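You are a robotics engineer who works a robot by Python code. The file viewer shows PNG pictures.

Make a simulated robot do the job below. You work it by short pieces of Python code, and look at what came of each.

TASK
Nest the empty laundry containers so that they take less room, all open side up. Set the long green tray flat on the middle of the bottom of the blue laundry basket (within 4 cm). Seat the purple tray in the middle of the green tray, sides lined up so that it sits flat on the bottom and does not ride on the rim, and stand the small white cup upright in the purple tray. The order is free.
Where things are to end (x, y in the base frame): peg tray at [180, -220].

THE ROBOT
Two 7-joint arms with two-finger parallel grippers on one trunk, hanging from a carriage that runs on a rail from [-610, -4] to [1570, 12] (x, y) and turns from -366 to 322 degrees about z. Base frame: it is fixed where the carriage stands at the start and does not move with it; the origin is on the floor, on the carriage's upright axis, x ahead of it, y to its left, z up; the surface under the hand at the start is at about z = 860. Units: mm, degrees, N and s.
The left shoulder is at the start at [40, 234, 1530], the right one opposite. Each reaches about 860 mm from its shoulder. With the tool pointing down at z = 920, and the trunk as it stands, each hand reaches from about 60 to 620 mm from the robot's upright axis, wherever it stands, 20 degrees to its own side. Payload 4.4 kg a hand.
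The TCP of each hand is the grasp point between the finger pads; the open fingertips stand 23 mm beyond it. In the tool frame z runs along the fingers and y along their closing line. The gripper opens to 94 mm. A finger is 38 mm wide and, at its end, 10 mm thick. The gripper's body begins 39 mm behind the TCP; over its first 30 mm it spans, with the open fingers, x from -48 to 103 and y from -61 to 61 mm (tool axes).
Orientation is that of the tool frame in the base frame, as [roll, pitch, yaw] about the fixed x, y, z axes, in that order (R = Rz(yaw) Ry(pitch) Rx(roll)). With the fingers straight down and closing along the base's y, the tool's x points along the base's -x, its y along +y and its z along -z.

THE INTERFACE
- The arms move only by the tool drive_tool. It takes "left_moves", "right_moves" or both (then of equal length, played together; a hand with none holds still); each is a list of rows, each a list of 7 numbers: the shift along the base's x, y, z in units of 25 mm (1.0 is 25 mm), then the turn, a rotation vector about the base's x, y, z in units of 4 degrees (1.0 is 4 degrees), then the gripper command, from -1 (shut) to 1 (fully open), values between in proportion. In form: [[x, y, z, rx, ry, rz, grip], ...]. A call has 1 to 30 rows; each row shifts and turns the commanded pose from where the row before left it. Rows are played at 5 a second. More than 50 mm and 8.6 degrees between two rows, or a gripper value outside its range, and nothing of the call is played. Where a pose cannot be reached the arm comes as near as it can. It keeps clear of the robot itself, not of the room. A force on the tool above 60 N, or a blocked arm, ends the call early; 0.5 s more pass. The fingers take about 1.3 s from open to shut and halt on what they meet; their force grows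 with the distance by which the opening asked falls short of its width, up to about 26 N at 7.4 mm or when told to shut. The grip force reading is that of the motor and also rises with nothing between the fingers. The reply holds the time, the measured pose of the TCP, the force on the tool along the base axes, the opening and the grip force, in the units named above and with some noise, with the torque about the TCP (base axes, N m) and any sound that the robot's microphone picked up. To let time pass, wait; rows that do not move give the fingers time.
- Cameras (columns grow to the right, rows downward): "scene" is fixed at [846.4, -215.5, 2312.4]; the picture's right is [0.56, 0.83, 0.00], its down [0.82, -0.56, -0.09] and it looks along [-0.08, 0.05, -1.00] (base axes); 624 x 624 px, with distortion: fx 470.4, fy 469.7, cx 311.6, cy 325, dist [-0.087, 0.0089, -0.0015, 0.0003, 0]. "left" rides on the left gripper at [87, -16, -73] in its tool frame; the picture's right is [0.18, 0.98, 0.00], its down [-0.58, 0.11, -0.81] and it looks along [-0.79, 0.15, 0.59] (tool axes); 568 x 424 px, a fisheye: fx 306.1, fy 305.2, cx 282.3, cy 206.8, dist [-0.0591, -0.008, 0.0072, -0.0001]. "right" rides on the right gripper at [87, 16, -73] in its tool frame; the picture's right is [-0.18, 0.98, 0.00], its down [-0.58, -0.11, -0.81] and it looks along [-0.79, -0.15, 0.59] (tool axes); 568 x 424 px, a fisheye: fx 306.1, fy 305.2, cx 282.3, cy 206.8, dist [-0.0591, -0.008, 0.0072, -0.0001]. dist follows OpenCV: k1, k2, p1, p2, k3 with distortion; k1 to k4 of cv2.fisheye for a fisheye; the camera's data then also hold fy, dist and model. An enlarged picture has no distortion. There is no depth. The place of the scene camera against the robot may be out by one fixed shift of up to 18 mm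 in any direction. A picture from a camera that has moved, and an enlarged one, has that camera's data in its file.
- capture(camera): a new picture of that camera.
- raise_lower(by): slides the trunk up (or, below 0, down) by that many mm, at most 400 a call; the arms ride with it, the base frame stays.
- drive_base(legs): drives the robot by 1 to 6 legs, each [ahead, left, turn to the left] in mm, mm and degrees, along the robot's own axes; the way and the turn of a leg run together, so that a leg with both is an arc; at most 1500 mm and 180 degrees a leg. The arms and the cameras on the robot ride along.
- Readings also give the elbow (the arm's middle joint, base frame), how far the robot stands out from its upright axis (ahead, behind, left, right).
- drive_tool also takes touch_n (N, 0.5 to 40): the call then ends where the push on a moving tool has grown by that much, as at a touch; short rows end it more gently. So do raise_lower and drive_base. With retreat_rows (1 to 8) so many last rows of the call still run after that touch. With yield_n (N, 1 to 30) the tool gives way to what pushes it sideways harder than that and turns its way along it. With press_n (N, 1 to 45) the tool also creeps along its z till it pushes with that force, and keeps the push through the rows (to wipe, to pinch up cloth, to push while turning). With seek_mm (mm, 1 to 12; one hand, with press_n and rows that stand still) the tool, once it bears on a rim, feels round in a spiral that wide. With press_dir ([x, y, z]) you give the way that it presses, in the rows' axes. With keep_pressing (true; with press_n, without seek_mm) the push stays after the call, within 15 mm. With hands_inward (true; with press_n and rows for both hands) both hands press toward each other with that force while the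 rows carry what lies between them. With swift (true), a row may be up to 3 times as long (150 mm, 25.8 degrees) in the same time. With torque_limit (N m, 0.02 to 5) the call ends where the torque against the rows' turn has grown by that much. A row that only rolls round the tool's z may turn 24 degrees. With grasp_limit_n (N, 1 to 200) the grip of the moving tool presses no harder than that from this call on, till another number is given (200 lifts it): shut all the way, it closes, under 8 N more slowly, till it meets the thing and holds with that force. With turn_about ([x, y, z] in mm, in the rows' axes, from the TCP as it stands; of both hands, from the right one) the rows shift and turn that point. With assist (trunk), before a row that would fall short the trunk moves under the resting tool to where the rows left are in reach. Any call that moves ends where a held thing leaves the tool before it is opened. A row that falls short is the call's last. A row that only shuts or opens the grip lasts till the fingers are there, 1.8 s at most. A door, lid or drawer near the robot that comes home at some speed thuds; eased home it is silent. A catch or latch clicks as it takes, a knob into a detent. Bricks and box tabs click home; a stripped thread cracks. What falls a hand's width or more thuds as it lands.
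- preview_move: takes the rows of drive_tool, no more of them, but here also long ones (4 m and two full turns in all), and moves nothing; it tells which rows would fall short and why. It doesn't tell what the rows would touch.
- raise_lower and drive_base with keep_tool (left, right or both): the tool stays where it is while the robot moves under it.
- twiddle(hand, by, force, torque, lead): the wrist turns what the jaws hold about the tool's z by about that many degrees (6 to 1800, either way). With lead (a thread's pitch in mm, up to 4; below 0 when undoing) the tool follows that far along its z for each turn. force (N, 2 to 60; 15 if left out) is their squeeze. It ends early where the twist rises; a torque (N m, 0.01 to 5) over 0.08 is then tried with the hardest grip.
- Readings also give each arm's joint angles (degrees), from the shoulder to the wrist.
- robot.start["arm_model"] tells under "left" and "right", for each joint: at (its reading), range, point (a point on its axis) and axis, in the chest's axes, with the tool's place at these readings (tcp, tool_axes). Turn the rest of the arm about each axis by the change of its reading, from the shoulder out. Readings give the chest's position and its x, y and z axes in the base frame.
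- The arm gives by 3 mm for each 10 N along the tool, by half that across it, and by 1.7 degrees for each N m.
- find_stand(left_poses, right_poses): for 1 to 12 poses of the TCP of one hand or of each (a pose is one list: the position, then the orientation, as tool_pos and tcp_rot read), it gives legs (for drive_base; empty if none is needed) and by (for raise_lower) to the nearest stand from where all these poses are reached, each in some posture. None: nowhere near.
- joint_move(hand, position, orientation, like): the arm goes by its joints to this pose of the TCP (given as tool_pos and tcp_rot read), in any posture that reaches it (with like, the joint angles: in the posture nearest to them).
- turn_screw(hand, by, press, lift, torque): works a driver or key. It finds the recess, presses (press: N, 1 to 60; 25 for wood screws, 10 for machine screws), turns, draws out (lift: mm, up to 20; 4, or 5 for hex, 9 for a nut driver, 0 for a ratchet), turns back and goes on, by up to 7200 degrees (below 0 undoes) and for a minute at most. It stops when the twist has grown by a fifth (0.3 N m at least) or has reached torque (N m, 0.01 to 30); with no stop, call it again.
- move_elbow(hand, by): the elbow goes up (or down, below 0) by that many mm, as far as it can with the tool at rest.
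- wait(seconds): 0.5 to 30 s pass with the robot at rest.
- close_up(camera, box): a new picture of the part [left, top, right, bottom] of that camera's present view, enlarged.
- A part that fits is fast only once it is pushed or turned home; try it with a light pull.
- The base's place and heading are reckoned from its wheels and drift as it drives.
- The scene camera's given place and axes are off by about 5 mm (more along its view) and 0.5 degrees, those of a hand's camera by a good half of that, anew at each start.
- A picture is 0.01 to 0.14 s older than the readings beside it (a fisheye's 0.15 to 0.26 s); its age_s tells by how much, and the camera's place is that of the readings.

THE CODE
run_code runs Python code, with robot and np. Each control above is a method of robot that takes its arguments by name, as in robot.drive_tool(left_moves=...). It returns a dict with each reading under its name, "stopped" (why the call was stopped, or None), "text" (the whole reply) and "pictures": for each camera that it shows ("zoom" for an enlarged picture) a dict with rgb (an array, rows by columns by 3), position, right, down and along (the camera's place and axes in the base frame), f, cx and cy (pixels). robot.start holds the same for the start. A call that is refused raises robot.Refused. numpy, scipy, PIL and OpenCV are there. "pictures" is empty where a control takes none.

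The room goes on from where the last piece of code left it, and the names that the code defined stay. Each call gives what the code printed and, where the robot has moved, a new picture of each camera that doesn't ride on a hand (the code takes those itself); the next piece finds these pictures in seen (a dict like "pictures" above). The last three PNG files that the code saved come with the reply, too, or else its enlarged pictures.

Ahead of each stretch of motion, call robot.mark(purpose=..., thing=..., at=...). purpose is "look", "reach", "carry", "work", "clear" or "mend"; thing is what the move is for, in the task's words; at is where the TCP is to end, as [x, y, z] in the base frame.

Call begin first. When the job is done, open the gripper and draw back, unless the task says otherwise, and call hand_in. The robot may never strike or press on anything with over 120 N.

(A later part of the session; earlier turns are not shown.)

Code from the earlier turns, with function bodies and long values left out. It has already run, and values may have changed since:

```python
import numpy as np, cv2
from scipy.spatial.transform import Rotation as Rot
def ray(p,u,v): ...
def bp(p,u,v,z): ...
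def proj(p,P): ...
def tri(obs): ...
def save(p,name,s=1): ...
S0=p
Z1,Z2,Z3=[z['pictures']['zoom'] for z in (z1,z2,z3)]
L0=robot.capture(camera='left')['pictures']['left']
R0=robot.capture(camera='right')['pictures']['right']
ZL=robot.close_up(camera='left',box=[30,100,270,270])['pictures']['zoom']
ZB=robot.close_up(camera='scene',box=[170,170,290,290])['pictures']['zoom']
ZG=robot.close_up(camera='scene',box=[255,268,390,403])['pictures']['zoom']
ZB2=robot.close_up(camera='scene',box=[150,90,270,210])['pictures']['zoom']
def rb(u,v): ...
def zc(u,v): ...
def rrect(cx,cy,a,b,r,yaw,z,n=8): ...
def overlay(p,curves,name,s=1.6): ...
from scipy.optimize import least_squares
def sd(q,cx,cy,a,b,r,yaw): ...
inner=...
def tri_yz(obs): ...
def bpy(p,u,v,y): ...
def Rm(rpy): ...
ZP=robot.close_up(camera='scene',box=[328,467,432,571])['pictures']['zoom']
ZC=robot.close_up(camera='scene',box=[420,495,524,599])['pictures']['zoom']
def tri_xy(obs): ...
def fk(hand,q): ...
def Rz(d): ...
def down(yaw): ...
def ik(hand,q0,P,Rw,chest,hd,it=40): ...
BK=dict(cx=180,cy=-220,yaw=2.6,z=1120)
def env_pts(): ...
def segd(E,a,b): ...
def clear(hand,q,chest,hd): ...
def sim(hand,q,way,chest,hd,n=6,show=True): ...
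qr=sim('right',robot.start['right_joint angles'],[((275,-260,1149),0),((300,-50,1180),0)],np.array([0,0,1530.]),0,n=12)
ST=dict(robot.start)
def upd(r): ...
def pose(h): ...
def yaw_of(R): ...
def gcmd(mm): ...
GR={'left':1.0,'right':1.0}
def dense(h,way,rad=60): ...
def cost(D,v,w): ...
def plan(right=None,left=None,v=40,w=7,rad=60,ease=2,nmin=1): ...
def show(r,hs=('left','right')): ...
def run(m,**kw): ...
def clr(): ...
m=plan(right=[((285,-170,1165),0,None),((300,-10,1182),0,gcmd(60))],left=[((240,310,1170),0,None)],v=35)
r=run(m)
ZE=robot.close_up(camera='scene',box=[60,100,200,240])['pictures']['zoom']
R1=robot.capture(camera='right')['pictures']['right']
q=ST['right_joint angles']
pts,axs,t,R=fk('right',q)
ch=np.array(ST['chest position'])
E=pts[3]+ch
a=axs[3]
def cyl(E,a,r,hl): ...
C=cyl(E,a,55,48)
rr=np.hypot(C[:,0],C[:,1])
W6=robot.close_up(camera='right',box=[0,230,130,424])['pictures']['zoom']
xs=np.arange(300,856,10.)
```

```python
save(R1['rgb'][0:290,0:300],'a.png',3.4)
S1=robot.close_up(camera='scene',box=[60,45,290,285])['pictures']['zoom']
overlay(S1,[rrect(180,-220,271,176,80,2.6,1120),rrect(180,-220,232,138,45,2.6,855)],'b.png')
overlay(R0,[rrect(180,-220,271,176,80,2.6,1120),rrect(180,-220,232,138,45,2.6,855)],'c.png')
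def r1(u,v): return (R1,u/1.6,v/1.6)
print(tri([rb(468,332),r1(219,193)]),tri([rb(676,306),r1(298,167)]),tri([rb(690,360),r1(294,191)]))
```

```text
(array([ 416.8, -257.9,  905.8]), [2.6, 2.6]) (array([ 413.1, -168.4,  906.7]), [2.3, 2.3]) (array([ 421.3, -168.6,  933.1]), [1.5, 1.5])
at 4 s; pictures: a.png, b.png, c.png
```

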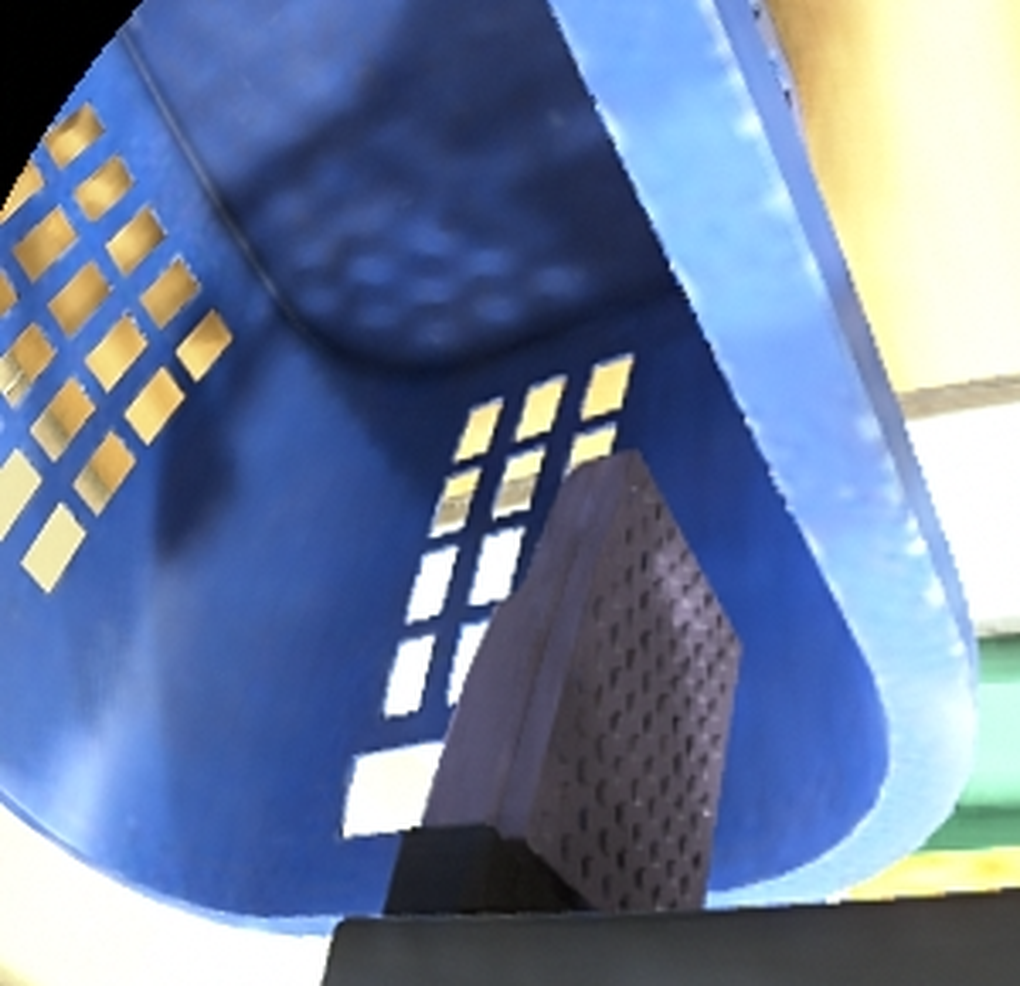

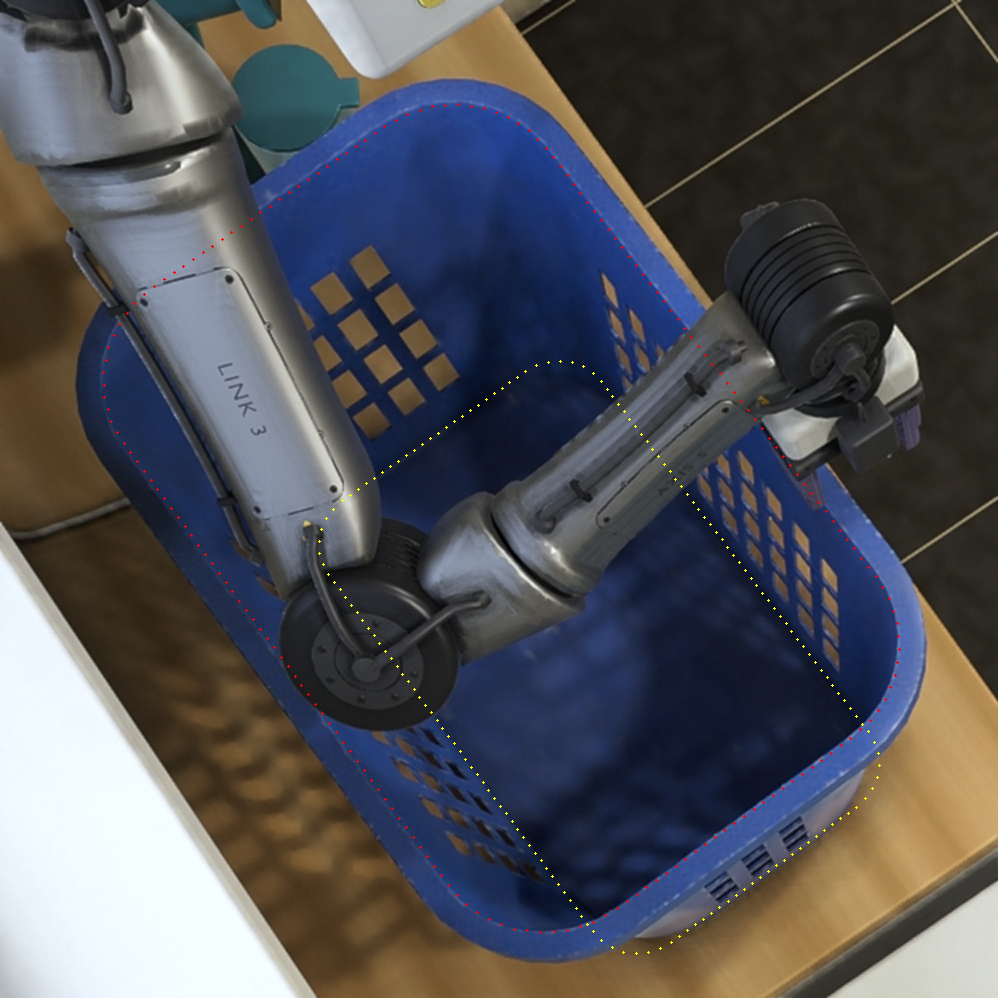

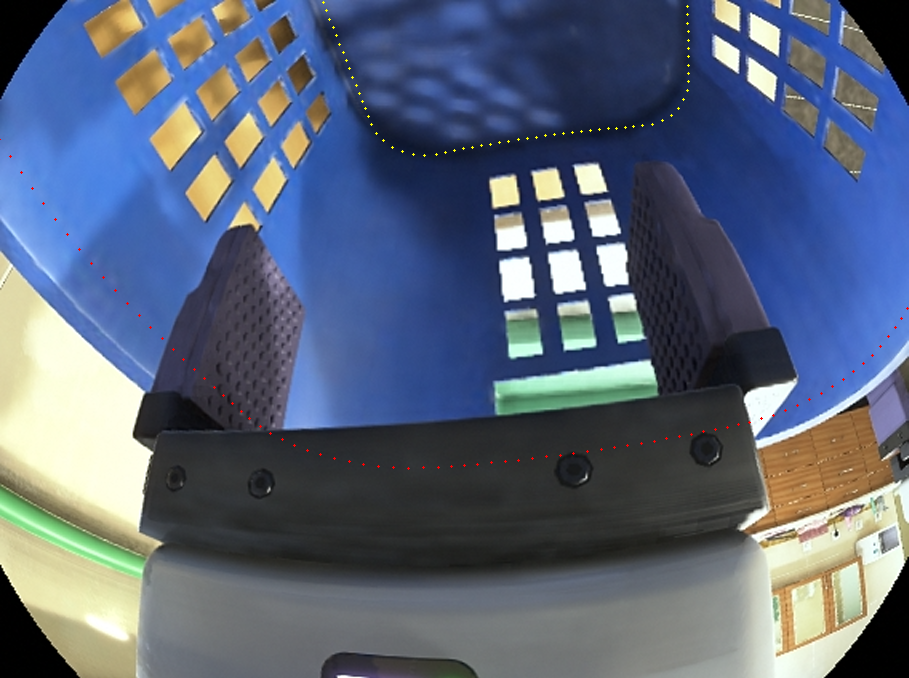

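```python
def adj(p,dt,dr):
    q=dict(p); B=np.stack([p['right'],p['down'],p['along']],1)
    B2=B@Rot.from_rotvec(np.radians(dr)).as_matrix()
    q['position']=np.array(p['position'])+B@dt; q['right'],q['down'],q['along']=B2.T
    return q
CAMOF={}
for P_ in (S0,Z1,Z2,Z3,ZB,ZB2,ZG,S1,ZP,ZC,ZE): CAMOF[id(P_)]='s'
for P_ in (R0,R1): CAMOF[id(P_)]='r'
for P_ in (L0,ZL): CAMOF[id(P_)]='l'
def sc(P,s,pts,off=(0,0)): return [(P,off[0]+(u+.5)/s-.5,off[1]+(v+.5)/s-.5) for u,v in pts]
rim_obs=inner+sc(R1,3.4,[(549,0),(605,120),(670,260),(745,420),(815,545),(870,650),(890,740),(872,810),(820,862),(750,885),(0,793),(80,850),(160,895),(250,917),(330,915)])+sc(R0,1.6,[(0,213),(50,282),(100,342),(140,385),(765,440),(820,412),(870,381),(905,355)])
bot_obs=sc(R1,3.4,[(125,30),(170,120),(215,200),(265,275),(300,325),(350,360),(420,373),(500,355),(600,322),(680,292)])+sc(R0,3,[(150,40),(185,130),(205,175),(260,255),(330,287),(420,287),(560,262),(680,245),(770,210),(820,150),(832,80),(828,10)],(150,0))+sc(ZB2,1.6,[(70,450),(150,393),(600,600),(700,725)])
grn_obs=sc(ZG,1,[(100,246),(250,160),(400,73),(448,56),(500,119),(570,228),(598,292),(540,349),(400,432),(230,531),(176,553),(120,497),(60,387),(28,313)])+sc(ZL,2,[(231,440),(300,441),(450,463),(570,483),(850,535),(980,557),(1028,600),(1018,680),(995,758),(900,756),(790,743),(410,692),(350,622),(280,515)])
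pairs=[[rb(1158,338),zc(868,735)],[rb(1096,283),zc(869,778)],[rb(885,108),zc(872,930)],[rb(887,65),zc(843,897)],[rb(934,137),zc(871,895)],
 [rb(468,332)]+sc(R1,3.4,[(471,409)]),[rb(676,306)]+sc(R1,3.4,[(634,353)]),[rb(690,360)]+sc(R1,3.4,[(622,407)]),[rb(505,672)]+sc(R1,3.4,[(384,717)]),[rb(478,716)]+sc(R1,3.4,[(355,757)]),
 [rb(171,211)]+sc(R1,3.4,[(232,340)]),[rb(132,268)]+sc(R1,3.4,[(184,396)]),[rb(88,337)]+sc(R1,3.4,[(135,460)]),
 [(ZL,517,41),(S0,562/1.8,422/1.8)],[(ZL,68,346),(Z2,38,583)]]
def A(x,o):
    k={'s':0,'r':6,'l':12}[CAMOF[id(o[0])]]; return (adj(o[0],x[k:k+3],x[k+3:k+6]),o[1],o[2])
def edge_res(x,obs,par,z,sig=1.0):
    out=[]
    for o in obs:
        p_,u,v=A(x,o); o0,d=ray(p_,u,v); t=(z-o0[2])/d[2]; Q=o0+d*t
        s=sd(Q,*par)[0]; g=np.array([sd(Q+[.1,0,0],*par)[0]-s,sd(Q+[0,.1,0],*par)[0]-s])/.1
        k=1/np.sqrt(1+(g@d[:2]/d[2])**2)
        out.append(s*k/(sig*max(1.0,t/400*1.0 if CAMOF[id(o[0])]!='s' else 1.2)))
    return out
def res(x):
    r=list(x[:18]/np.array([10,10,12,.5,.5,.5,2.5,2.5,2.5,.3,.3,.3,2.5,2.5,2.5,.3,.3,.3]))
    cx,cy,yaw,a,b,rr,z,a2,b2,r2,z2=x[18:29]
    r+=edge_res(x,rim_obs,(cx,cy,a,b,rr,yaw),z)+edge_res(x,bot_obs,(cx,cy,a2,b2,r2,yaw),z2,2)
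    g=x[29:36]; r+=edge_res(x,grn_obs,(g[0],g[1],g[2],g[3],g[4],g[5]),g[6])
    for pr in pairs:
        ob=[A(x,o) for o in pr]; (o1,d1),(o2,d2)=ray(*ob[0]),ray(*ob[1]); n=np.cross(d1,d2); r.append((o2-o1)@n/np.linalg.norm(n)/1.5)
    return np.array(r)
x0=np.r_[np.zeros(18),180,-220,2.6,271,176,80,1130,232,138,45,860,780,-131,170,99,18,86.7,893]
sol=least_squares(res,x0,loss='soft_l1'); X=sol.x
print('scene',X[:6],'right',X[6:12],'left',X[12:18]); print('basket',X[18:29]); print('green',X[29:36]); print(np.abs(sol.fun).max(),np.sqrt((sol.fun**2).mean()))
print('wood corner',tri([A(X,o) for o in pairs[-2]]),'cloth',tri([A(X,o) for o in pairs[-1]]))
```

```text
scene [  6.9   3.5 -17.9  -0.1  -0.5   0.4] right [ 1.5 -0.1  2.  -0.1 -0.4  0.6] left [-0.9 -0.8 -3.1 -0.2 -0.  -0.1]
basket [ 179.5 -224.1    2.2  273.2  177.6   82.4 1133.5  235.1  137.9   78.3  862.5]
green [ 782.4 -137.9  172.9  103.2   28.6   85.7  892.2]
5.373154301293529 1.0533383338706916
wood corner (array([497.4,  22.2, 844.9]), [1.3, 1.3]) cloth (array([ 947.8, -517.3,  864.1]), [0.1, 0.1])
at 4 s; pictures: none, as the robot has not moved
```

```python
BK.update(cx=180,cy=-223,yaw=2.3,z=1133)
robot.mark(purpose='reach',thing='long green tray',at=[630,-302,1180])
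r=upd(robot.drive_base(legs=[[640,0,0],[0,0,-90]])); show(r); clr(); print(r['stands out'],r['trunk travel left (down, up)'])
if not r['stopped']:
    R2=robot.capture(camera='right')['pictures']['right']; L2=robot.capture(camera='left')['pictures']['left']
    overlay(R2,[rrect(180,-223,273,177,82,2.3,1133),rrect(782,-137,172,102,22,86,892)],'a.png'); save(L2,'b.png',1.6)
```

```text
t 10.8 stopped: None | base [635.2, 2.9, -89.1] chest [638.2, 4.6, 1529.9]
  left [950.6, -231.8, 1169.9] [180.0, 0.1, 90.7] F [0.5, 1.4, -0.1] T [-0.04, -0.01, 0.05] gap 93.8 0.1 
     q [1.9, 71.2, -41.1, 142.0, 47.7, -83.5, 61.9] elbow [1219.1, -56.7, 1391.9]
  right [632.1, -297.0, 1181.1] [179.9, -0.1, 90.5] F [0.7, -0.3, 0.3] T [0.02, -0.03, 0.02] gap 59.8 0.1 
     q [37.3, 17.8, -72.9, 122.9, 44.4, -111.4, 88.2] elbow [320.2, -267.8, 1246.2]
  clear left {'rim': 423, 'sill': 167, 'shelf': 108, 'bottle': 452}
  clear right {'rim': 95, 'sill': 77, 'shelf': 256, 'bottle': 970}
[361.0, 94.0, 658.0, 392.0] [-667.0, 103.0]
at 11 s; pictures: scene, a.png, b.png
```

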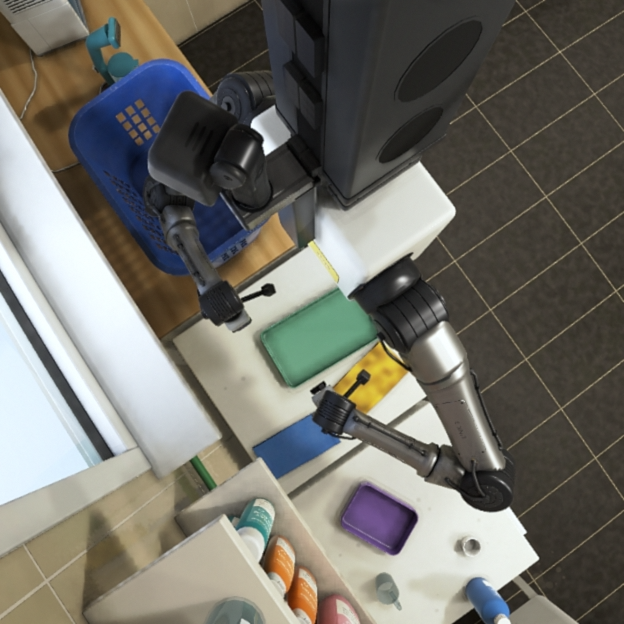

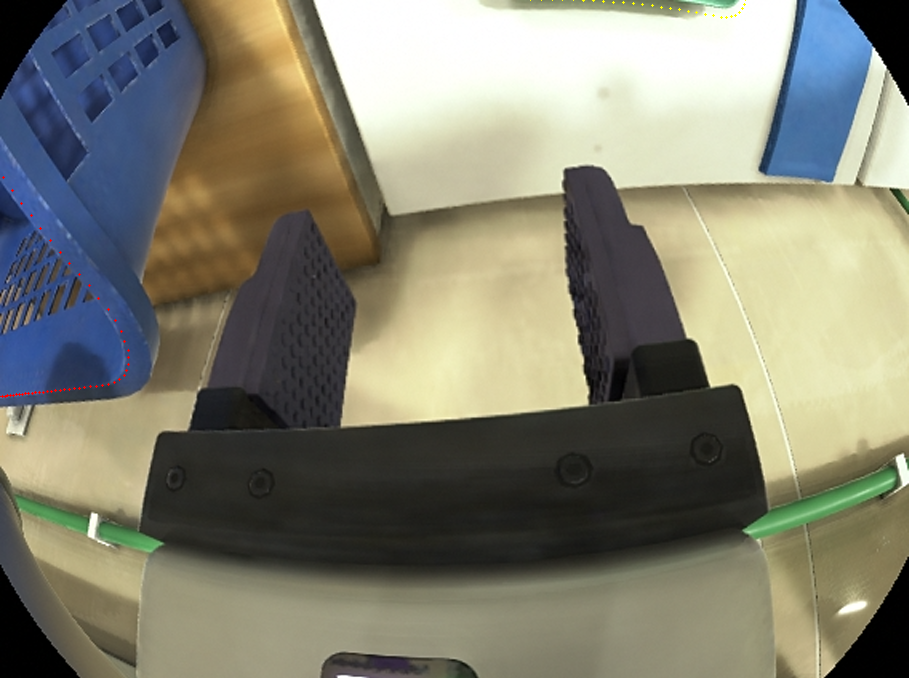

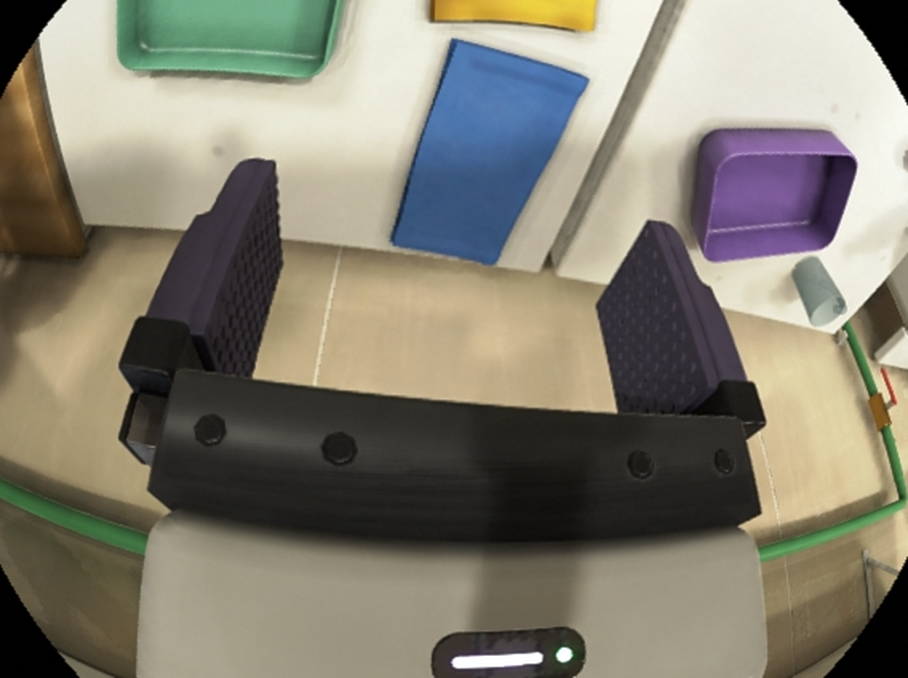

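```python
robot.mark(purpose='reach',thing='long green tray',at=[681,-130,965])
r=upd(robot.raise_lower(by=90,keep_tool='right')); show(r); clr()
m=plan(right=[((672,-160,1070),-93,gcmd(50)),((681,-130,965),-94,gcmd(46))],v=40)
pv=robot.preview_move(**m)['text']; print(len(m['right_moves']),pv)
if pv.startswith('every') and not r['stopped']:
    r=run(m); clr()
    R3=robot.capture(camera='right')['pictures']['right']
    overlay(R3,[rrect(782,-137,172,102,22,86,892),rrect(782,-137,169,99,22,86,850)],'a.png',1.8)
```

```text
t 12.8 stopped: None | base [635.2, 2.9, -89.0] chest [638.8, 4.6, 1618.5]
  left [951.3, -231.2, 1260.4] [180.0, 0.1, 90.8] F [0.0, 0.8, -0.3] T [0.0, 0.02, 0.01] gap 93.8 0.0 
     q [2.0, 71.3, -41.0, 142.1, 47.9, -83.6, 61.9] elbow [1221.0, -56.1, 1481.0]
  right [632.2, -296.9, 1180.6] [179.9, -0.1, 90.6] F [-1.2, 0.1, 0.0] T [-0.02, 0.01, -0.02] gap 59.8 0.0 
     q [32.8, 19.5, -78.2, 112.8, 36.5, -98.9, 83.0] elbow [310.2, -240.3, 1317.7]
  clear left {'rim': 450, 'sill': 168, 'shelf': 95, 'bottle': 501}
  clear right {'rim': 126, 'sill': 77, 'shelf': 255, 'bottle': 969}
10 every row is in reach
t 15.5 stopped: None | base [635.2, 2.9, -89.0] chest [638.5, 4.8, 1620.0]
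  left [951.3, -231.1, 1260.6] [180.0, 0.1, 90.8] F [1.3, -0.4, 0.0] T [0.0, 0.03, 0.03] gap 93.8 0.1 
     q [2.0, 71.2, -41.1, 142.0, 47.8, -83.5, 61.9] elbow [1221.0, -56.1, 1481.0]
  right [682.7, -128.2, 964.9] [179.8, 0.3, 86.2] F [-0.3, 0.0, -0.6] T [-0.01, 0.01, -0.01] gap 45.9 0.0 
     q [12.8, 8.5, -92.9, 81.5, 12.6, -72.7, 93.7] elbow [380.6, -120.5, 1253.1]
   ["right joints allow a turn about the tool's z of: [120.0, -310.0]"]
  clear left {'rim': 449, 'sill': 168, 'shelf': 95, 'bottle': 502}
  clear right {'rim': 33, 'sill': 255, 'shelf': 388, 'bottle': 907}
at 15 s; pictures: scene, a.png
```

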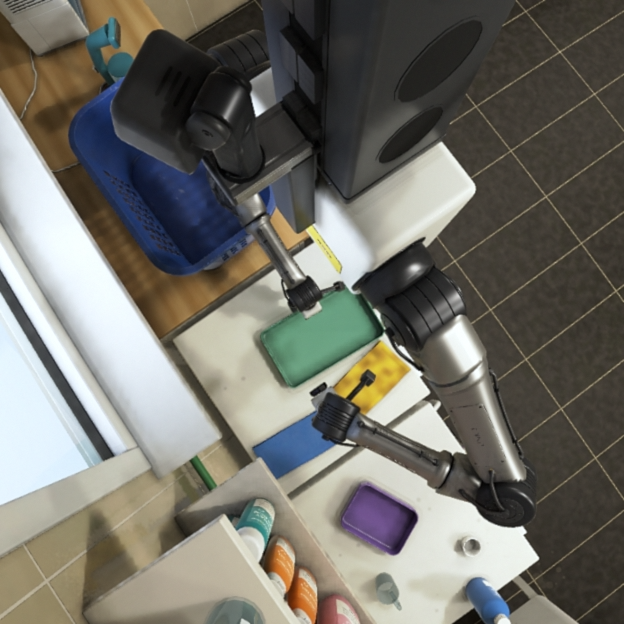

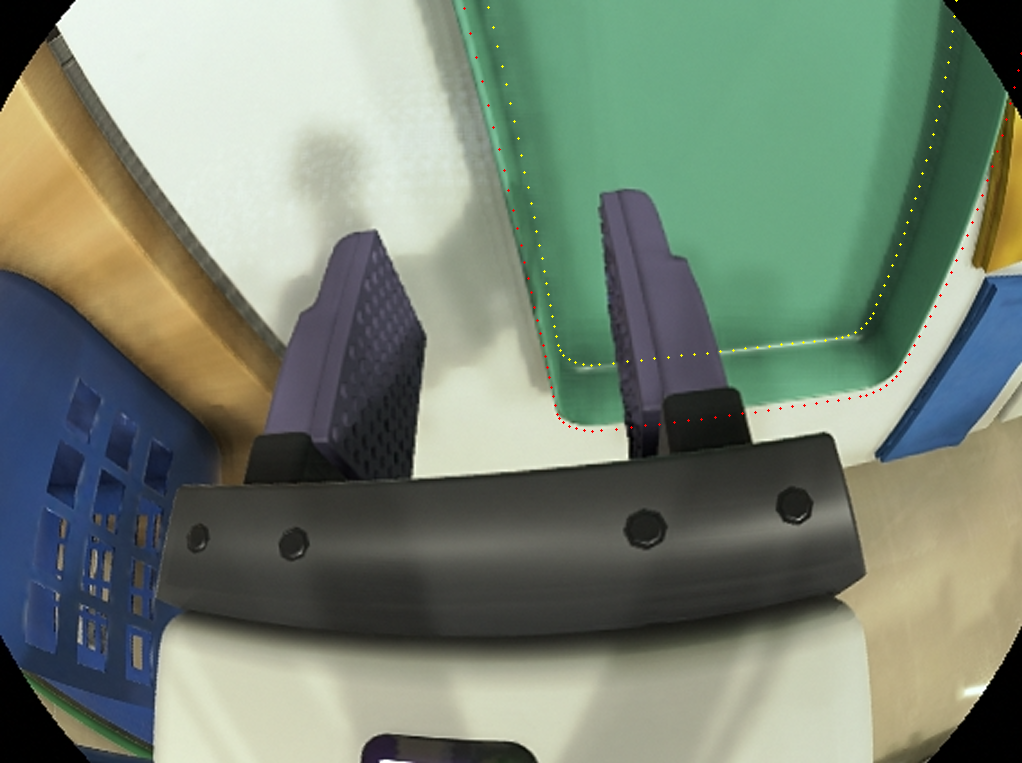

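```python
def clear(hand,q,chest,hd):
    pts,axs,t,R=fk(hand,q); W=lambda v:Rz(hd)@v+chest
    un=lambda v:v/np.linalg.norm(v)
    S,E,Wr,T=W(pts[1]),W(pts[3]),W(pts[5]),W(t-R[:,2]*60)
    U=W(pts[1]+un(pts[2]-pts[1])*335); F=W(pts[5]+un(pts[4]-pts[5])*285); F2=W(pts[5]+un(pts[4]-pts[5])*200)
    out={}
    for k,P in env_pts().items():
        out[k]=round(min(segd(P,S,U)-48,segd(P,F,F2)-43,segd(P,F2,Wr)-35,np.linalg.norm(P-E,axis=1).min()-66,segd(P,Wr,T)-62)-(40 if k=='bottle' else 0))
    return E,out
clr()
ch=np.array(ST['chest position'])
qq=sim('right',ST['right_joint angles'],[((682,-128,965),-94),((681,-130,925),-94),((681,-130,886),-94)],ch,-89.2)
CAMOF[id(R3)]='r'
g3=sc(R3,1.8,[(457,10),(483,100),(510,200),(535,310),(553,395),(560,418),(590,426),(760,403),(820,395),(875,387),(900,366),(940,285),(975,190),(1000,115)])
for z in (884,888,892,896,900):
    for useadj in (0,1):
        Q=np.array([bp(*(A(X,o) if useadj else o),z) for o in g3])
        s=least_squares(lambda x:sd(Q,x[0],x[1],171,x[2],x[3],x[4]),[782,-137,100,22,86])
        print(z,useadj,s.x,round(np.abs(s.fun).max(),2),'wall mid',s.x[:2]+(s.x[2]-1)*np.array([-np.sin(np.radians(s.x[4])),np.cos(np.radians(s.x[4]))]))
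tp,Rt=pose('right')
for u,v in [(376,231),(601,194),(426,338)]:
    print([Rt.T@(bp(*(A(X,o) if k else o),tp[2]-23)-tp) for o in sc(R3,1.8,[(u,v)]) for k in (0,1)])
```

```text
clear left {'rim': 452, 'sill': 171, 'shelf': 98, 'bottle': 508}
  clear right {'rim': 16, 'sill': 261, 'shelf': 391, 'bottle': 910}
(681, -130, 925) -94 err 0.0 [ 12.   6. -93.  71.  13. -65.  92.] elbow [ 399. -115. 1252.] {'rim': 5, 'sill': 263, 'shelf': 397, 'bottle': 912}
(681, -130, 886) -94 err 0.0 [ 11.   2. -93.  59.  13. -57.  91.] elbow [ 426. -109. 1251.] {'rim': 2, 'sill': 268, 'shelf': 422, 'bottle': 912}
884 0 [ 782.8 -144.4  105.3 -795.5   86.8] 1.79 wall mid [ 678.6 -138.5]
884 1 [  783.6  -147.2   105.3 -2407.2    86.1] 1.96 wall mid [ 679.6 -140. ]
888 0 [ 781.  -137.3  102.6 -269.1   86.8] 1.74 wall mid [ 679.6 -131.7]
888 1 [ 781.9 -140.1  102.6    9.5   86.1] 1.91 wall mid [ 680.6 -133.1]
892 0 [ 779.2 -130.3   99.9 -796.6   86.8] 1.69 wall mid [ 680.5 -124.8]
892 1 [ 780.2 -133.    99.8    0.7   86.1] 1.85 wall mid [ 681.6 -126.2]
896 0 [ 777.5 -123.3   97.2    8.3   86.8] 1.65 wall mid [ 681.4 -117.9]
896 1 [ 778.5 -125.9   97.1 -795.3   86.1] 1.8 wall mid [ 682.6 -119.3]
900 0 [ 775.7 -116.2   94.5 -796.2   86.8] 1.6 wall mid [ 682.4 -111. ]
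900 1 [  776.7  -118.8    94.3 -2406.9    86.1] 1.75 wall mid [ 683.6 -112.4]
[array([ 15.6, -27.9,  22.8]), array([ 15.1, -26.5,  22.8])]
[array([16.2, 23.4, 23. ]), array([14.9, 24.2, 23. ])]
[array([-24.1, -27.8,  23. ]), array([-24.3, -26.8,  23. ])]
at 15 s; pictures: none, as the robot has not moved
```

```python
def swivel(hand,q,P,Rw,chest,hd,sgn,n=40,step=2.5):
    out=[]
    for i in range(n):
        pts,axs,t,R=fk(hand,q); J=np.r_[np.cross(axs,t-pts).T,200*axs.T]
        nv=np.linalg.svd(J)[2][-1]
        if i==0: nv=nv*np.sign(nv[2])*sgn
        else: nv=nv*np.sign(nv@last)
        last=nv; q,e=ik(hand,q+nv*step,P,Rw,chest,hd); out.append(q)
    return out
for z in (965,886):
    q0,_=ik('right',ST['right_joint angles'],(682,-127,z),down(-94),ch,-89.2)
    for sgn in (1,-1):
        print('z',z,'dir',sgn)
        for q in swivel('right',q0,(682,-127,z),down(-94),ch,-89.2,sgn,n=36)[5::6]:
            E,c=clear('right',q,ch,-89.2); print('  ',q.round(),E.round(),c['rim'],c['sill'])
```

```text
z 965 dir 1
   [  6.   8. -83.  81.   7. -74.  86.] [ 381.  -82. 1247.] 12 301
   [ -0.   7. -74.  81.   2. -74.  78.] [ 388.  -44. 1245.] 14 310
   [ -7.   5. -65.  81.  -4. -74.  71.] [ 401.   -8. 1245.] 24 310
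   [-13.   1. -56.  81. -10. -73.  63.] [ 420.   26. 1250.] 44 310
   [-18.  -3. -47.  81. -16. -72.  55.] [ 445.   56. 1259.] 71 310
   [-23.  -8. -38.  81. -21. -69.  47.] [ 475.   81. 1271.] 99 310
z 965 dir -1
   [  19.    8. -102.   81.   18.  -71.  101.] [ 386. -156. 1263.] 22 225
   [  26.    6. -112.   81.   23.  -68.  109.] [ 398. -190. 1276.] 33 189
   [  32.    3. -121.   81.   28.  -65.  117.] [ 416. -221. 1292.] 48 155
   [  37.   -1. -130.   81.   33.  -61.  124.] [ 440. -248. 1310.] 66 126
   [  42.   -6. -139.   81.   37.  -56.  132.] [ 468. -269. 1330.] 88 104
   [  46.  -11. -147.   81.   41.  -51.  139.] [ 499. -282. 1350.] 112 91
z 886 dir 1
   [  6.   1. -83.  59.   7. -58.  84.] [ 427.  -79. 1247.] 1 304
   [  0.   0. -72.  59.   1. -58.  77.] [ 433.  -50. 1245.] 7 332
   [ -4.  -2. -62.  59.  -6. -58.  70.] [ 444.  -23. 1247.] 20 358
   [ -9.  -5. -52.  59. -12. -57.  63.] [ 459.    1. 1250.] 41 359
   [-13.  -8. -42.  59. -18. -56.  55.] [ 479.   22. 1257.] 65 359
   [-16. -13. -32.  59. -24. -53.  48.] [ 502.   39. 1265.] 88 359
z 886 dir -1
   [  16.    1. -104.   59.   19.  -55.   98.] [ 431. -135. 1258.] 8 247
   [  21.   -1. -114.   59.   25.  -53.  105.] [ 441. -161. 1266.] 18 219
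   [  26.   -4. -124.   59.   31.  -50.  112.] [ 456. -184. 1277.] 32 195
   [  30.   -7. -135.   59.   36.  -47.  119.] [ 475. -203. 1289.] 49 174
   [  34.  -11. -145.   59.   41.  -43.  126.] [ 498. -217. 1303.] 69 158
   [  34.  -12. -147.   59.   43.  -42.  127.] [ 503. -219. 1305.] 73 155
at 15 s; pictures: none, as the robot has not moved
```

```python
robot.mark(purpose='reach',thing='long green tray',at=[682,-127,886])
r=upd(robot.move_elbow(hand='right',by=45)); show(r,('right',)); clr()
ch=np.array(ST['chest position'])
q=ST['right_joint angles']
for z in (940,910,886):
    q,e=ik('right',q,(682,-127,z),down(-93.7),ch,-89.2); c=clear('right',q,ch,-89.2); print(z,c)
if c[1]['rim']>25:
    m=plan(right=[((682.5,-127,886),-93.7,gcmd(36))],v=18,ease=1)
    r=run(m,touch_n=8); clr()
    R4=robot.capture(camera='right')['pictures']['right']; save(R4,'a.png',1.8)
```

```text
t 16.9 stopped: None | base [635.2, 2.9, -89.0] chest [638.4, 4.7, 1620.4]
  right [682.9, -128.4, 964.9] [179.8, 0.3, 86.2] F [0.1, 0.2, -0.2] T [0.03, -0.02, 0.0] gap 45.9 0.0 
     q [31.9, 2.5, -121.4, 81.3, 28.3, -64.5, 116.7] elbow [415.7, -221.5, 1291.9]
  clear left {'rim': 453, 'sill': 171, 'shelf': 98, 'bottle': 508}
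  clear right {'rim': 50, 'sill': 152, 'shelf': 392, 'bottle': 910}
940 (array([ 425.7, -210.8, 1287.1]), {'rim': 40, 'sill': 166, 'shelf': 409, 'bottle': 912})
910 (array([ 439.2, -194.7, 1280.3]), {'rim': 32, 'sill': 183, 'shelf': 429, 'bottle': 912})
886 (array([ 453. , -179.6, 1275.4]), {'rim': 29, 'sill': 199, 'shelf': 445, 'bottle': 912})
t 20.6 stopped: None | base [635.2, 2.9, -89.0] chest [638.4, 4.7, 1619.8]
  left [951.2, -231.2, 1260.6] [180.0, 0.1, 90.8] F [0.0, 0.3, 0.6] T [-0.02, 0.02, -0.05] gap 93.8 0.1 
     q [2.0, 71.2, -41.1, 142.0, 47.8, -83.5, 61.9] elbow [1222.7, -54.7, 1480.4]
  right [681.2, -128.9, 887.6] [-179.6, -0.1, 86.2] F [0.2, 0.6, -0.8] T [-0.02, -0.03, 0.03] gap 36.5 0.1 
     q [25.2, -3.0, -122.6, 58.8, 29.9, -51.3, 110.2] elbow [451.9, -177.7, 1275.8]
   ["right joints allow a turn about the tool's z of: [110.0, -290.0]"]
  clear left {'rim': 452, 'sill': 171, 'shelf': 98, 'bottle': 508}
  clear right {'rim': 30, 'sill': 197, 'shelf': 443, 'bottle': 910}
at 21 s; pictures: scene, a.png
```

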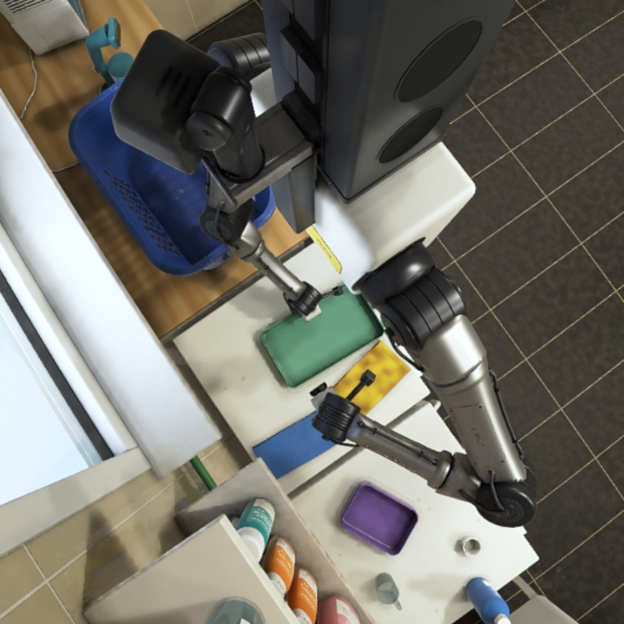

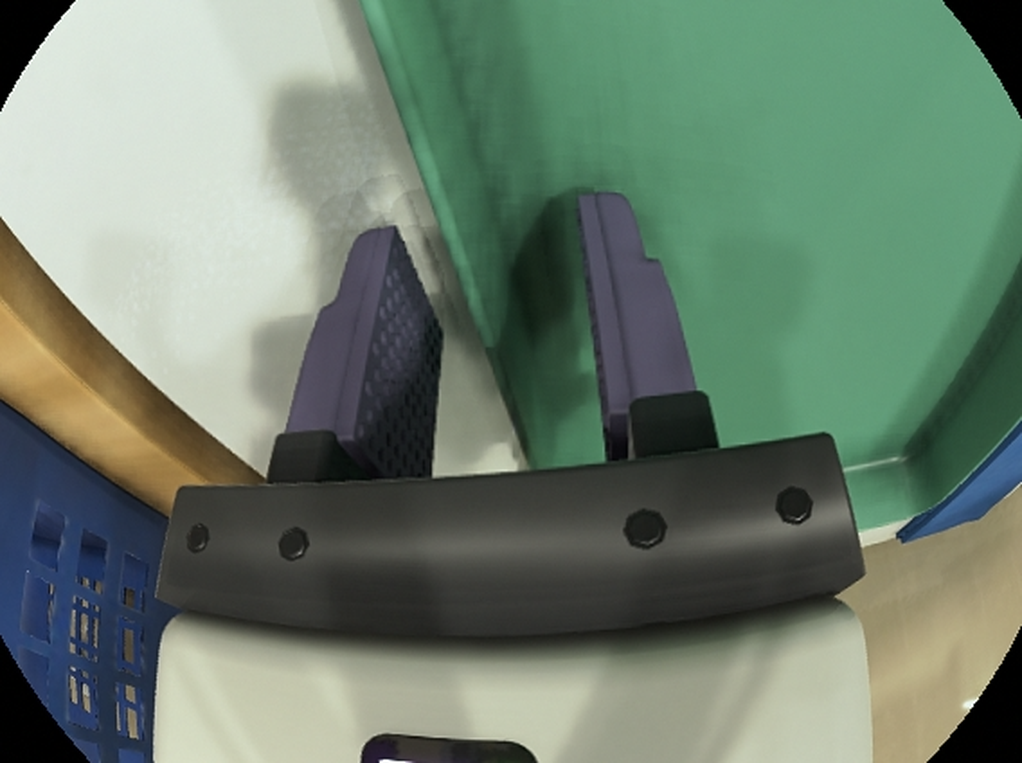

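```python
CAMOF[id(R4)]='r'
print('floor corner',tri([A(X,o) for o in sc(R4,1.8,[(907,459)])+sc(R3,1.8,[(863,335)])]))
print('cloth corner',tri([A(X,o) for o in sc(R4,1.8,[(899,541)])+sc(R3,1.8,[(878,460)])]))
g4=sc(R4,1.8,[(366,10),(395,100),(432,200),(470,300),(500,380),(522,450)])
tp,Rt=pose('right')
for z in (888,892,896): print(z,[ (Rt.T@(bp(*A(X,o),z)-tp))[:2] for o in g4])
robot.mark(purpose='reach',thing='long green tray',at=[681,-129,886])
r=run(dict(right_moves=[[0,0,-0.06,0,0,0,gcmd(20)],[0,0,0,0,0,0,-1]]))
R5=robot.capture(camera='right')['pictures']['right']; save(R5,'a.png',1.8)
```

```text
floor corner (array([ 852. , -292.7,  867. ]), [1.7, 1.7])
cloth corner (array([ 939.8, -501.3,  865.9]), [1.0, 1.0])
888 [array([72.1, -4.1]), array([56.8, -4.5]), array([37.6, -4.4]), array([13.4, -4.1]), array([-13.3,  -4. ]), array([-47.4,  -5. ])]
892 [array([72.8, -2.9]), array([58.4, -3.3]), array([40.3, -3.2]), array([17.5, -2.9]), array([-7.8, -2.8]), array([-40. ,  -3.8])]
896 [array([73.6, -1.7]), array([60. , -2.1]), array([43., -2.]), array([21.5, -1.7]), array([-2.3, -1.6]), array([-32.6,  -2.5])]
t 21.4 stopped: None | base [635.2, 2.9, -89.0] chest [638.4, 4.8, 1619.8]
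  left [951.3, -231.2, 1260.6] [180.0, 0.1, 90.8] F [0.5, 0.2, -0.2] T [0.0, 0.0, 0.01] gap 93.8 0.0 
     q [2.0, 71.2, -41.1, 142.0, 47.8, -83.5, 61.9] elbow [1222.7, -54.7, 1480.4]
  right [681.3, -128.4, 886.1] [-179.7, -0.1, 86.2] F [-0.2, 0.5, 0.0] T [0.0, -0.05, 0.06] gap 2.9 25.2 
     q [25.0, -3.1, -122.5, 58.3, 29.9, -50.9, 110.0] elbow [451.3, -180.4, 1275.7]
   ["right joints allow a turn about the tool's z of: [110.0, -290.0]"]
at 21 s; pictures: scene, a.png
```

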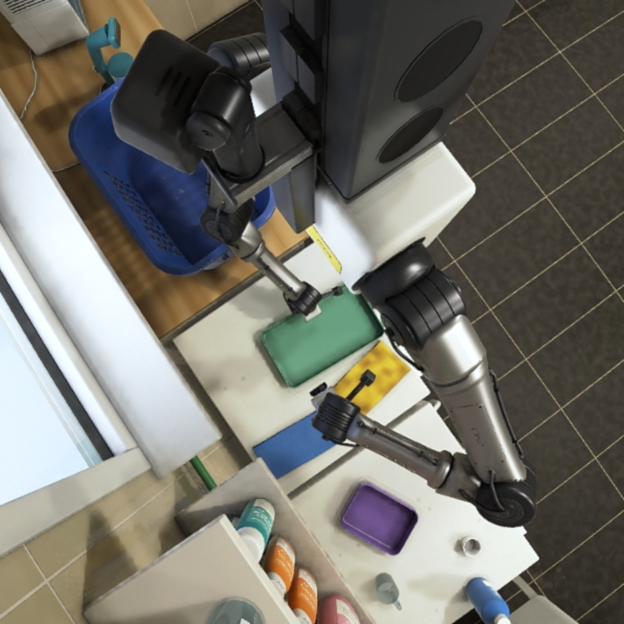

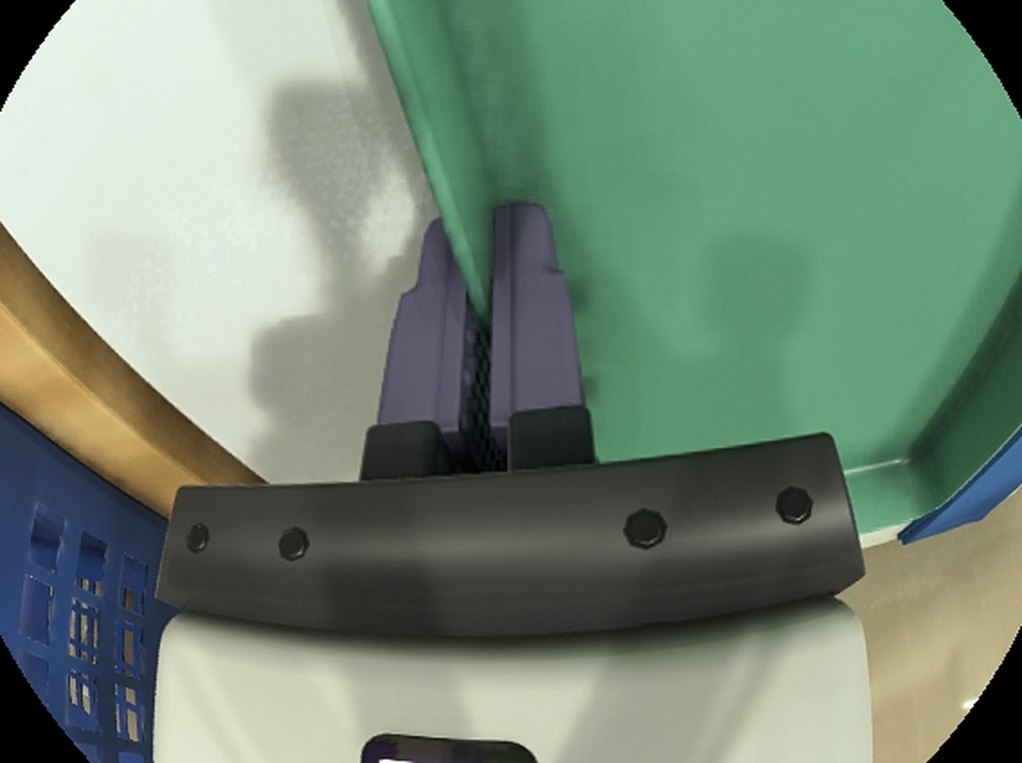

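```python
robot.mark(purpose='carry',thing='long green tray',at=[184,-306,893])
m=plan(right=[((681,-131,950),-93.8,-1),((674,-155,1040),-92,-1)],v=25)
r=run(m); clr()
R6=robot.capture(camera='right')['pictures']['right']; save(R6,'a.png',1.8)
L3=robot.capture(camera='left')['pictures']['left']; save(L3,'b.png',1.8)
```

```text
t 23.7 stopped: None | base [635.2, 2.9, -89.0] chest [638.0, 4.7, 1621.6]
  left [951.3, -231.1, 1260.6] [180.0, 0.1, 90.8] F [-0.3, 0.5, 0.9] T [-0.01, -0.02, 0.01] gap 93.8 0.1 
     q [1.9, 71.2, -41.1, 141.9, 47.7, -83.4, 61.9] elbow [1221.2, -57.6, 1482.9]
  right [673.5, -153.6, 1038.5] [-179.9, 0.0, 87.5] F [-0.3, 0.3, -1.7] T [-0.02, 0.11, 0.01] gap 2.7 25.8 
     q [39.8, 6.3, -119.7, 96.8, 32.6, -72.8, 117.5] elbow [393.5, -269.4, 1322.1]
   ["right joints allow a turn about the tool's z of: [130.0, -310.0]"]
  clear left {'rim': 453, 'sill': 171, 'shelf': 98, 'bottle': 509}
  clear right {'rim': 88, 'sill': 105, 'shelf': 341, 'bottle': 917}
at 24 s; pictures: scene, a.png, b.png
```

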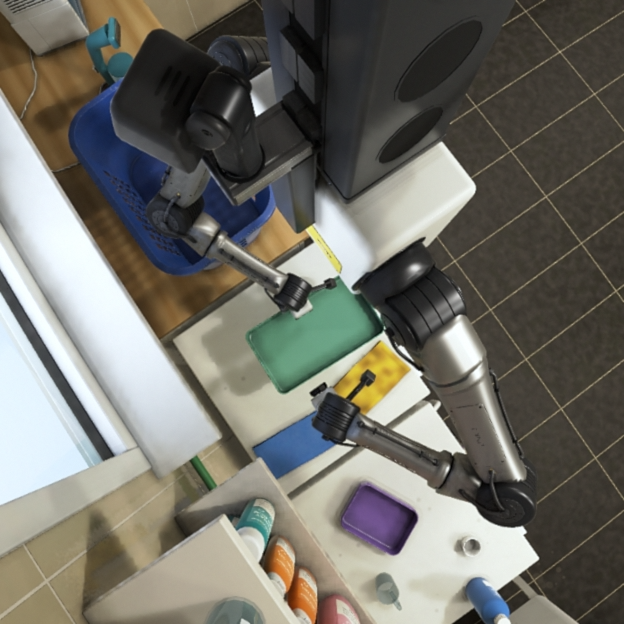

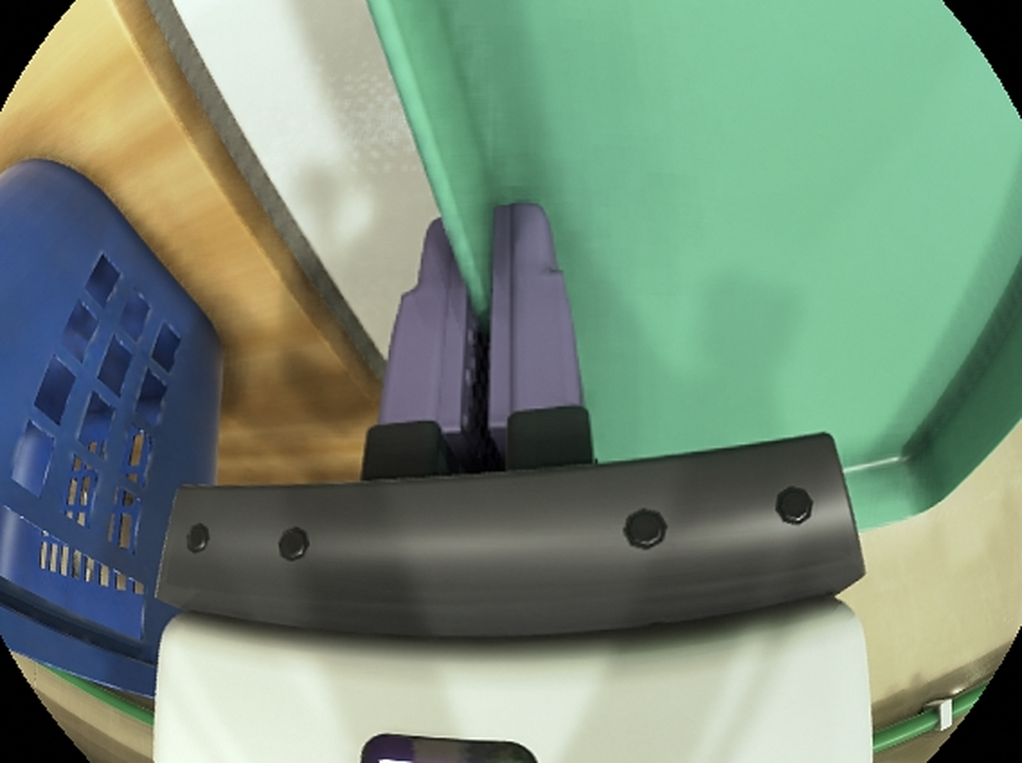

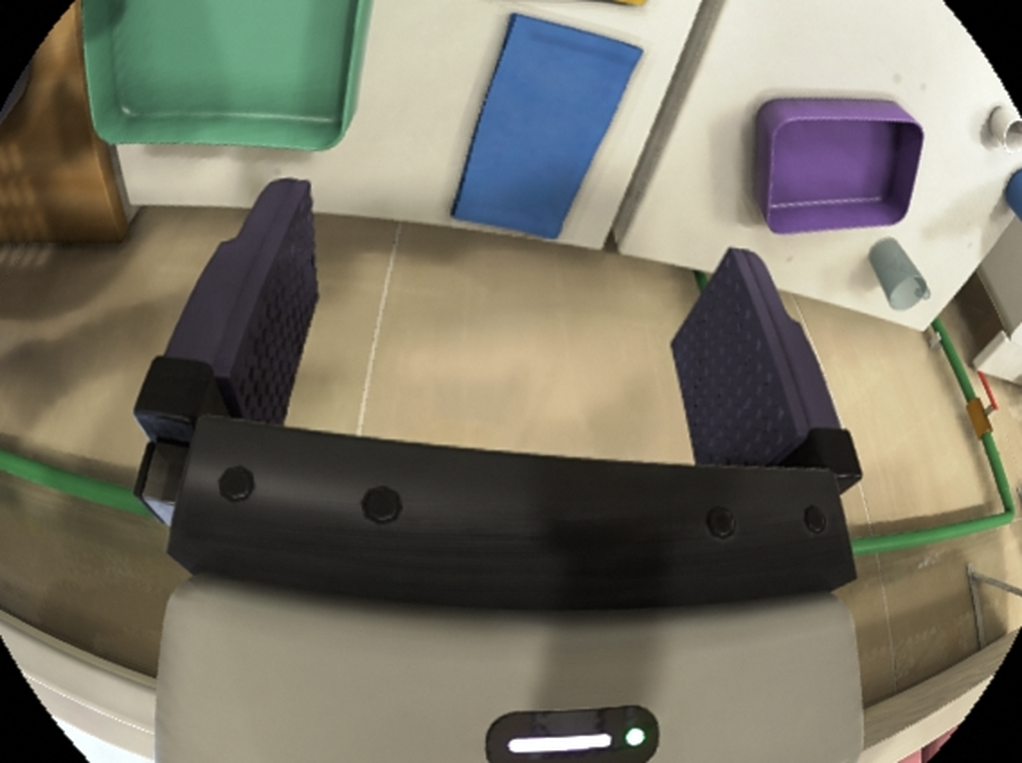

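```python
ch=np.array(ST['chest position'])
way=[((645,-200,1190),-83),((550,-262,1212),-58),((370,-302,1212),-18),((184,-305,1200),2.3)]
qq=sim('right',ST['right_joint angles'],[((674,-154,1039),-92.5)]+way+[((184,-305,1050),2.3),((184,-305,893),2.3)],ch,-89.2,n=8)
m=plan(right=[(P,y,-1) for P,y in way],v=36,w=6.5,rad=90)
print(len(m['right_moves']),robot.preview_move(**m)['text'])
```

```text
(645, -200, 1190) -83 err 0.0 [  56.   13. -114.  122.   45.  -85.  113.] elbow [ 355. -341. 1404.] {'rim': 99, 'sill': 44, 'shelf': 288, 'bottle': 922}
(550, -262, 1212) -58 err 0.0 [  70.   27. -121.  128.   50.  -73.   81.] elbow [ 261. -360. 1490.] {'rim': 96, 'sill': 44, 'shelf': 294, 'bottle': 969}
(370, -302, 1212) -18 err 0.0 [  90.   51. -144.  129.   49.  -51.   22.] elbow [ 129. -293. 1595.] {'rim': 77, 'sill': 75, 'shelf': 364, 'bottle': 1079}
(184, -305, 1200) 2.3 err 0.0 [  96.   78. -147.  115.   64.  -44.  -45.] elbow [  42. -138. 1605.] {'rim': 96, 'sill': 72, 'shelf': 533, 'bottle': 1260}
(184, -305, 1050) 2.3 err 0.0 [  68.   58. -143.   91.   56.  -22.  -29.] elbow [  99. -233. 1520.] {'rim': 32, 'sill': 72, 'shelf': 614, 'bottle': 1307}
(184, -305, 893) 2.3 err 0.0 [  40.   38. -129.   49.  105.  -12.  -77.] elbow [ 193. -224. 1372.] {'rim': 32, 'sill': 107, 'shelf': 614, 'bottle': 1307}
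21 every row is in reach
at 24 s; pictures: scene
```

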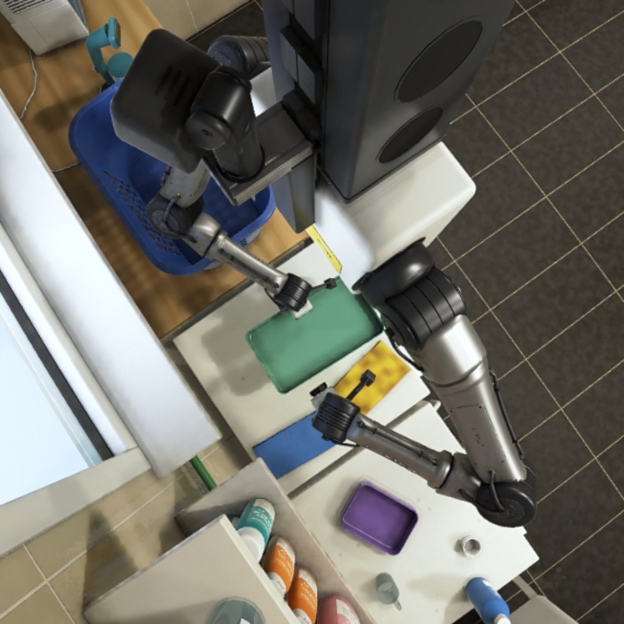

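```python
r=run(m); clr()
R7=robot.capture(camera='right')['pictures']['right']; CAMOF[id(R7)]='r'
L4=robot.capture(camera='left')['pictures']['left']
S2=robot.close_up(camera='scene',box=[60,45,290,285])['pictures']['zoom']; CAMOF[id(S2)]='s'
def AJ(p):
    return A(X,(p,0,0))[0]
rimm=rrect(179.5,-224,273,177.6,82,2.2,1133.5); botm=rrect(179.5,-224,235,138,78,2.2,862)
tp,Rt=pose('right'); gc=tp+Rt[:,1]*99
overlay(AJ(R7),[rimm,botm],'a.png',1.8)
overlay(AJ(S2),[rimm,botm,rrect(gc[0],gc[1],171,100,22,yaw_of(Rt),tp[2]+7)],'b.png')
```

```text
t 25.0 stopped: stopped in row 5 (right hand): the held thing left the tool; the commanded pose is now the measured one | base [635.3, 2.9, -89.0] chest [638.2, 4.3, 1621.4]
  left [951.4, -230.6, 1260.4] [180.0, 0.1, 90.8] F [-1.7, -0.5, -0.2] T [0.01, -0.01, -0.02] gap 93.8 0.1 
     q [1.9, 71.2, -41.1, 142.0, 47.7, -83.4, 61.9] elbow [1221.2, -57.6, 1482.9]
  right [660.2, -179.2, 1120.7] [179.8, 0.0, 93.1] F [0.4, -0.8, -0.1] T [0.02, 0.02, -0.01] gap 0.0 20.4 
     q [49.3, 9.8, -117.9, 112.0, 38.8, -79.5, 115.4] elbow [370.2, -311.0, 1363.2]
   ["right joints allow a turn about the tool's z of: [140.0, -320.0]", 'stopped in row 5 (right hand): the held thing left the tool; the commanded pose is now the measured one']
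  clear left {'rim': 452, 'sill': 171, 'shelf': 98, 'bottle': 509}
  clear right {'rim': 132, 'sill': 59, 'shelf': 303, 'bottle': 935}
at 25 s; pictures: scene, a.png, b.png
```

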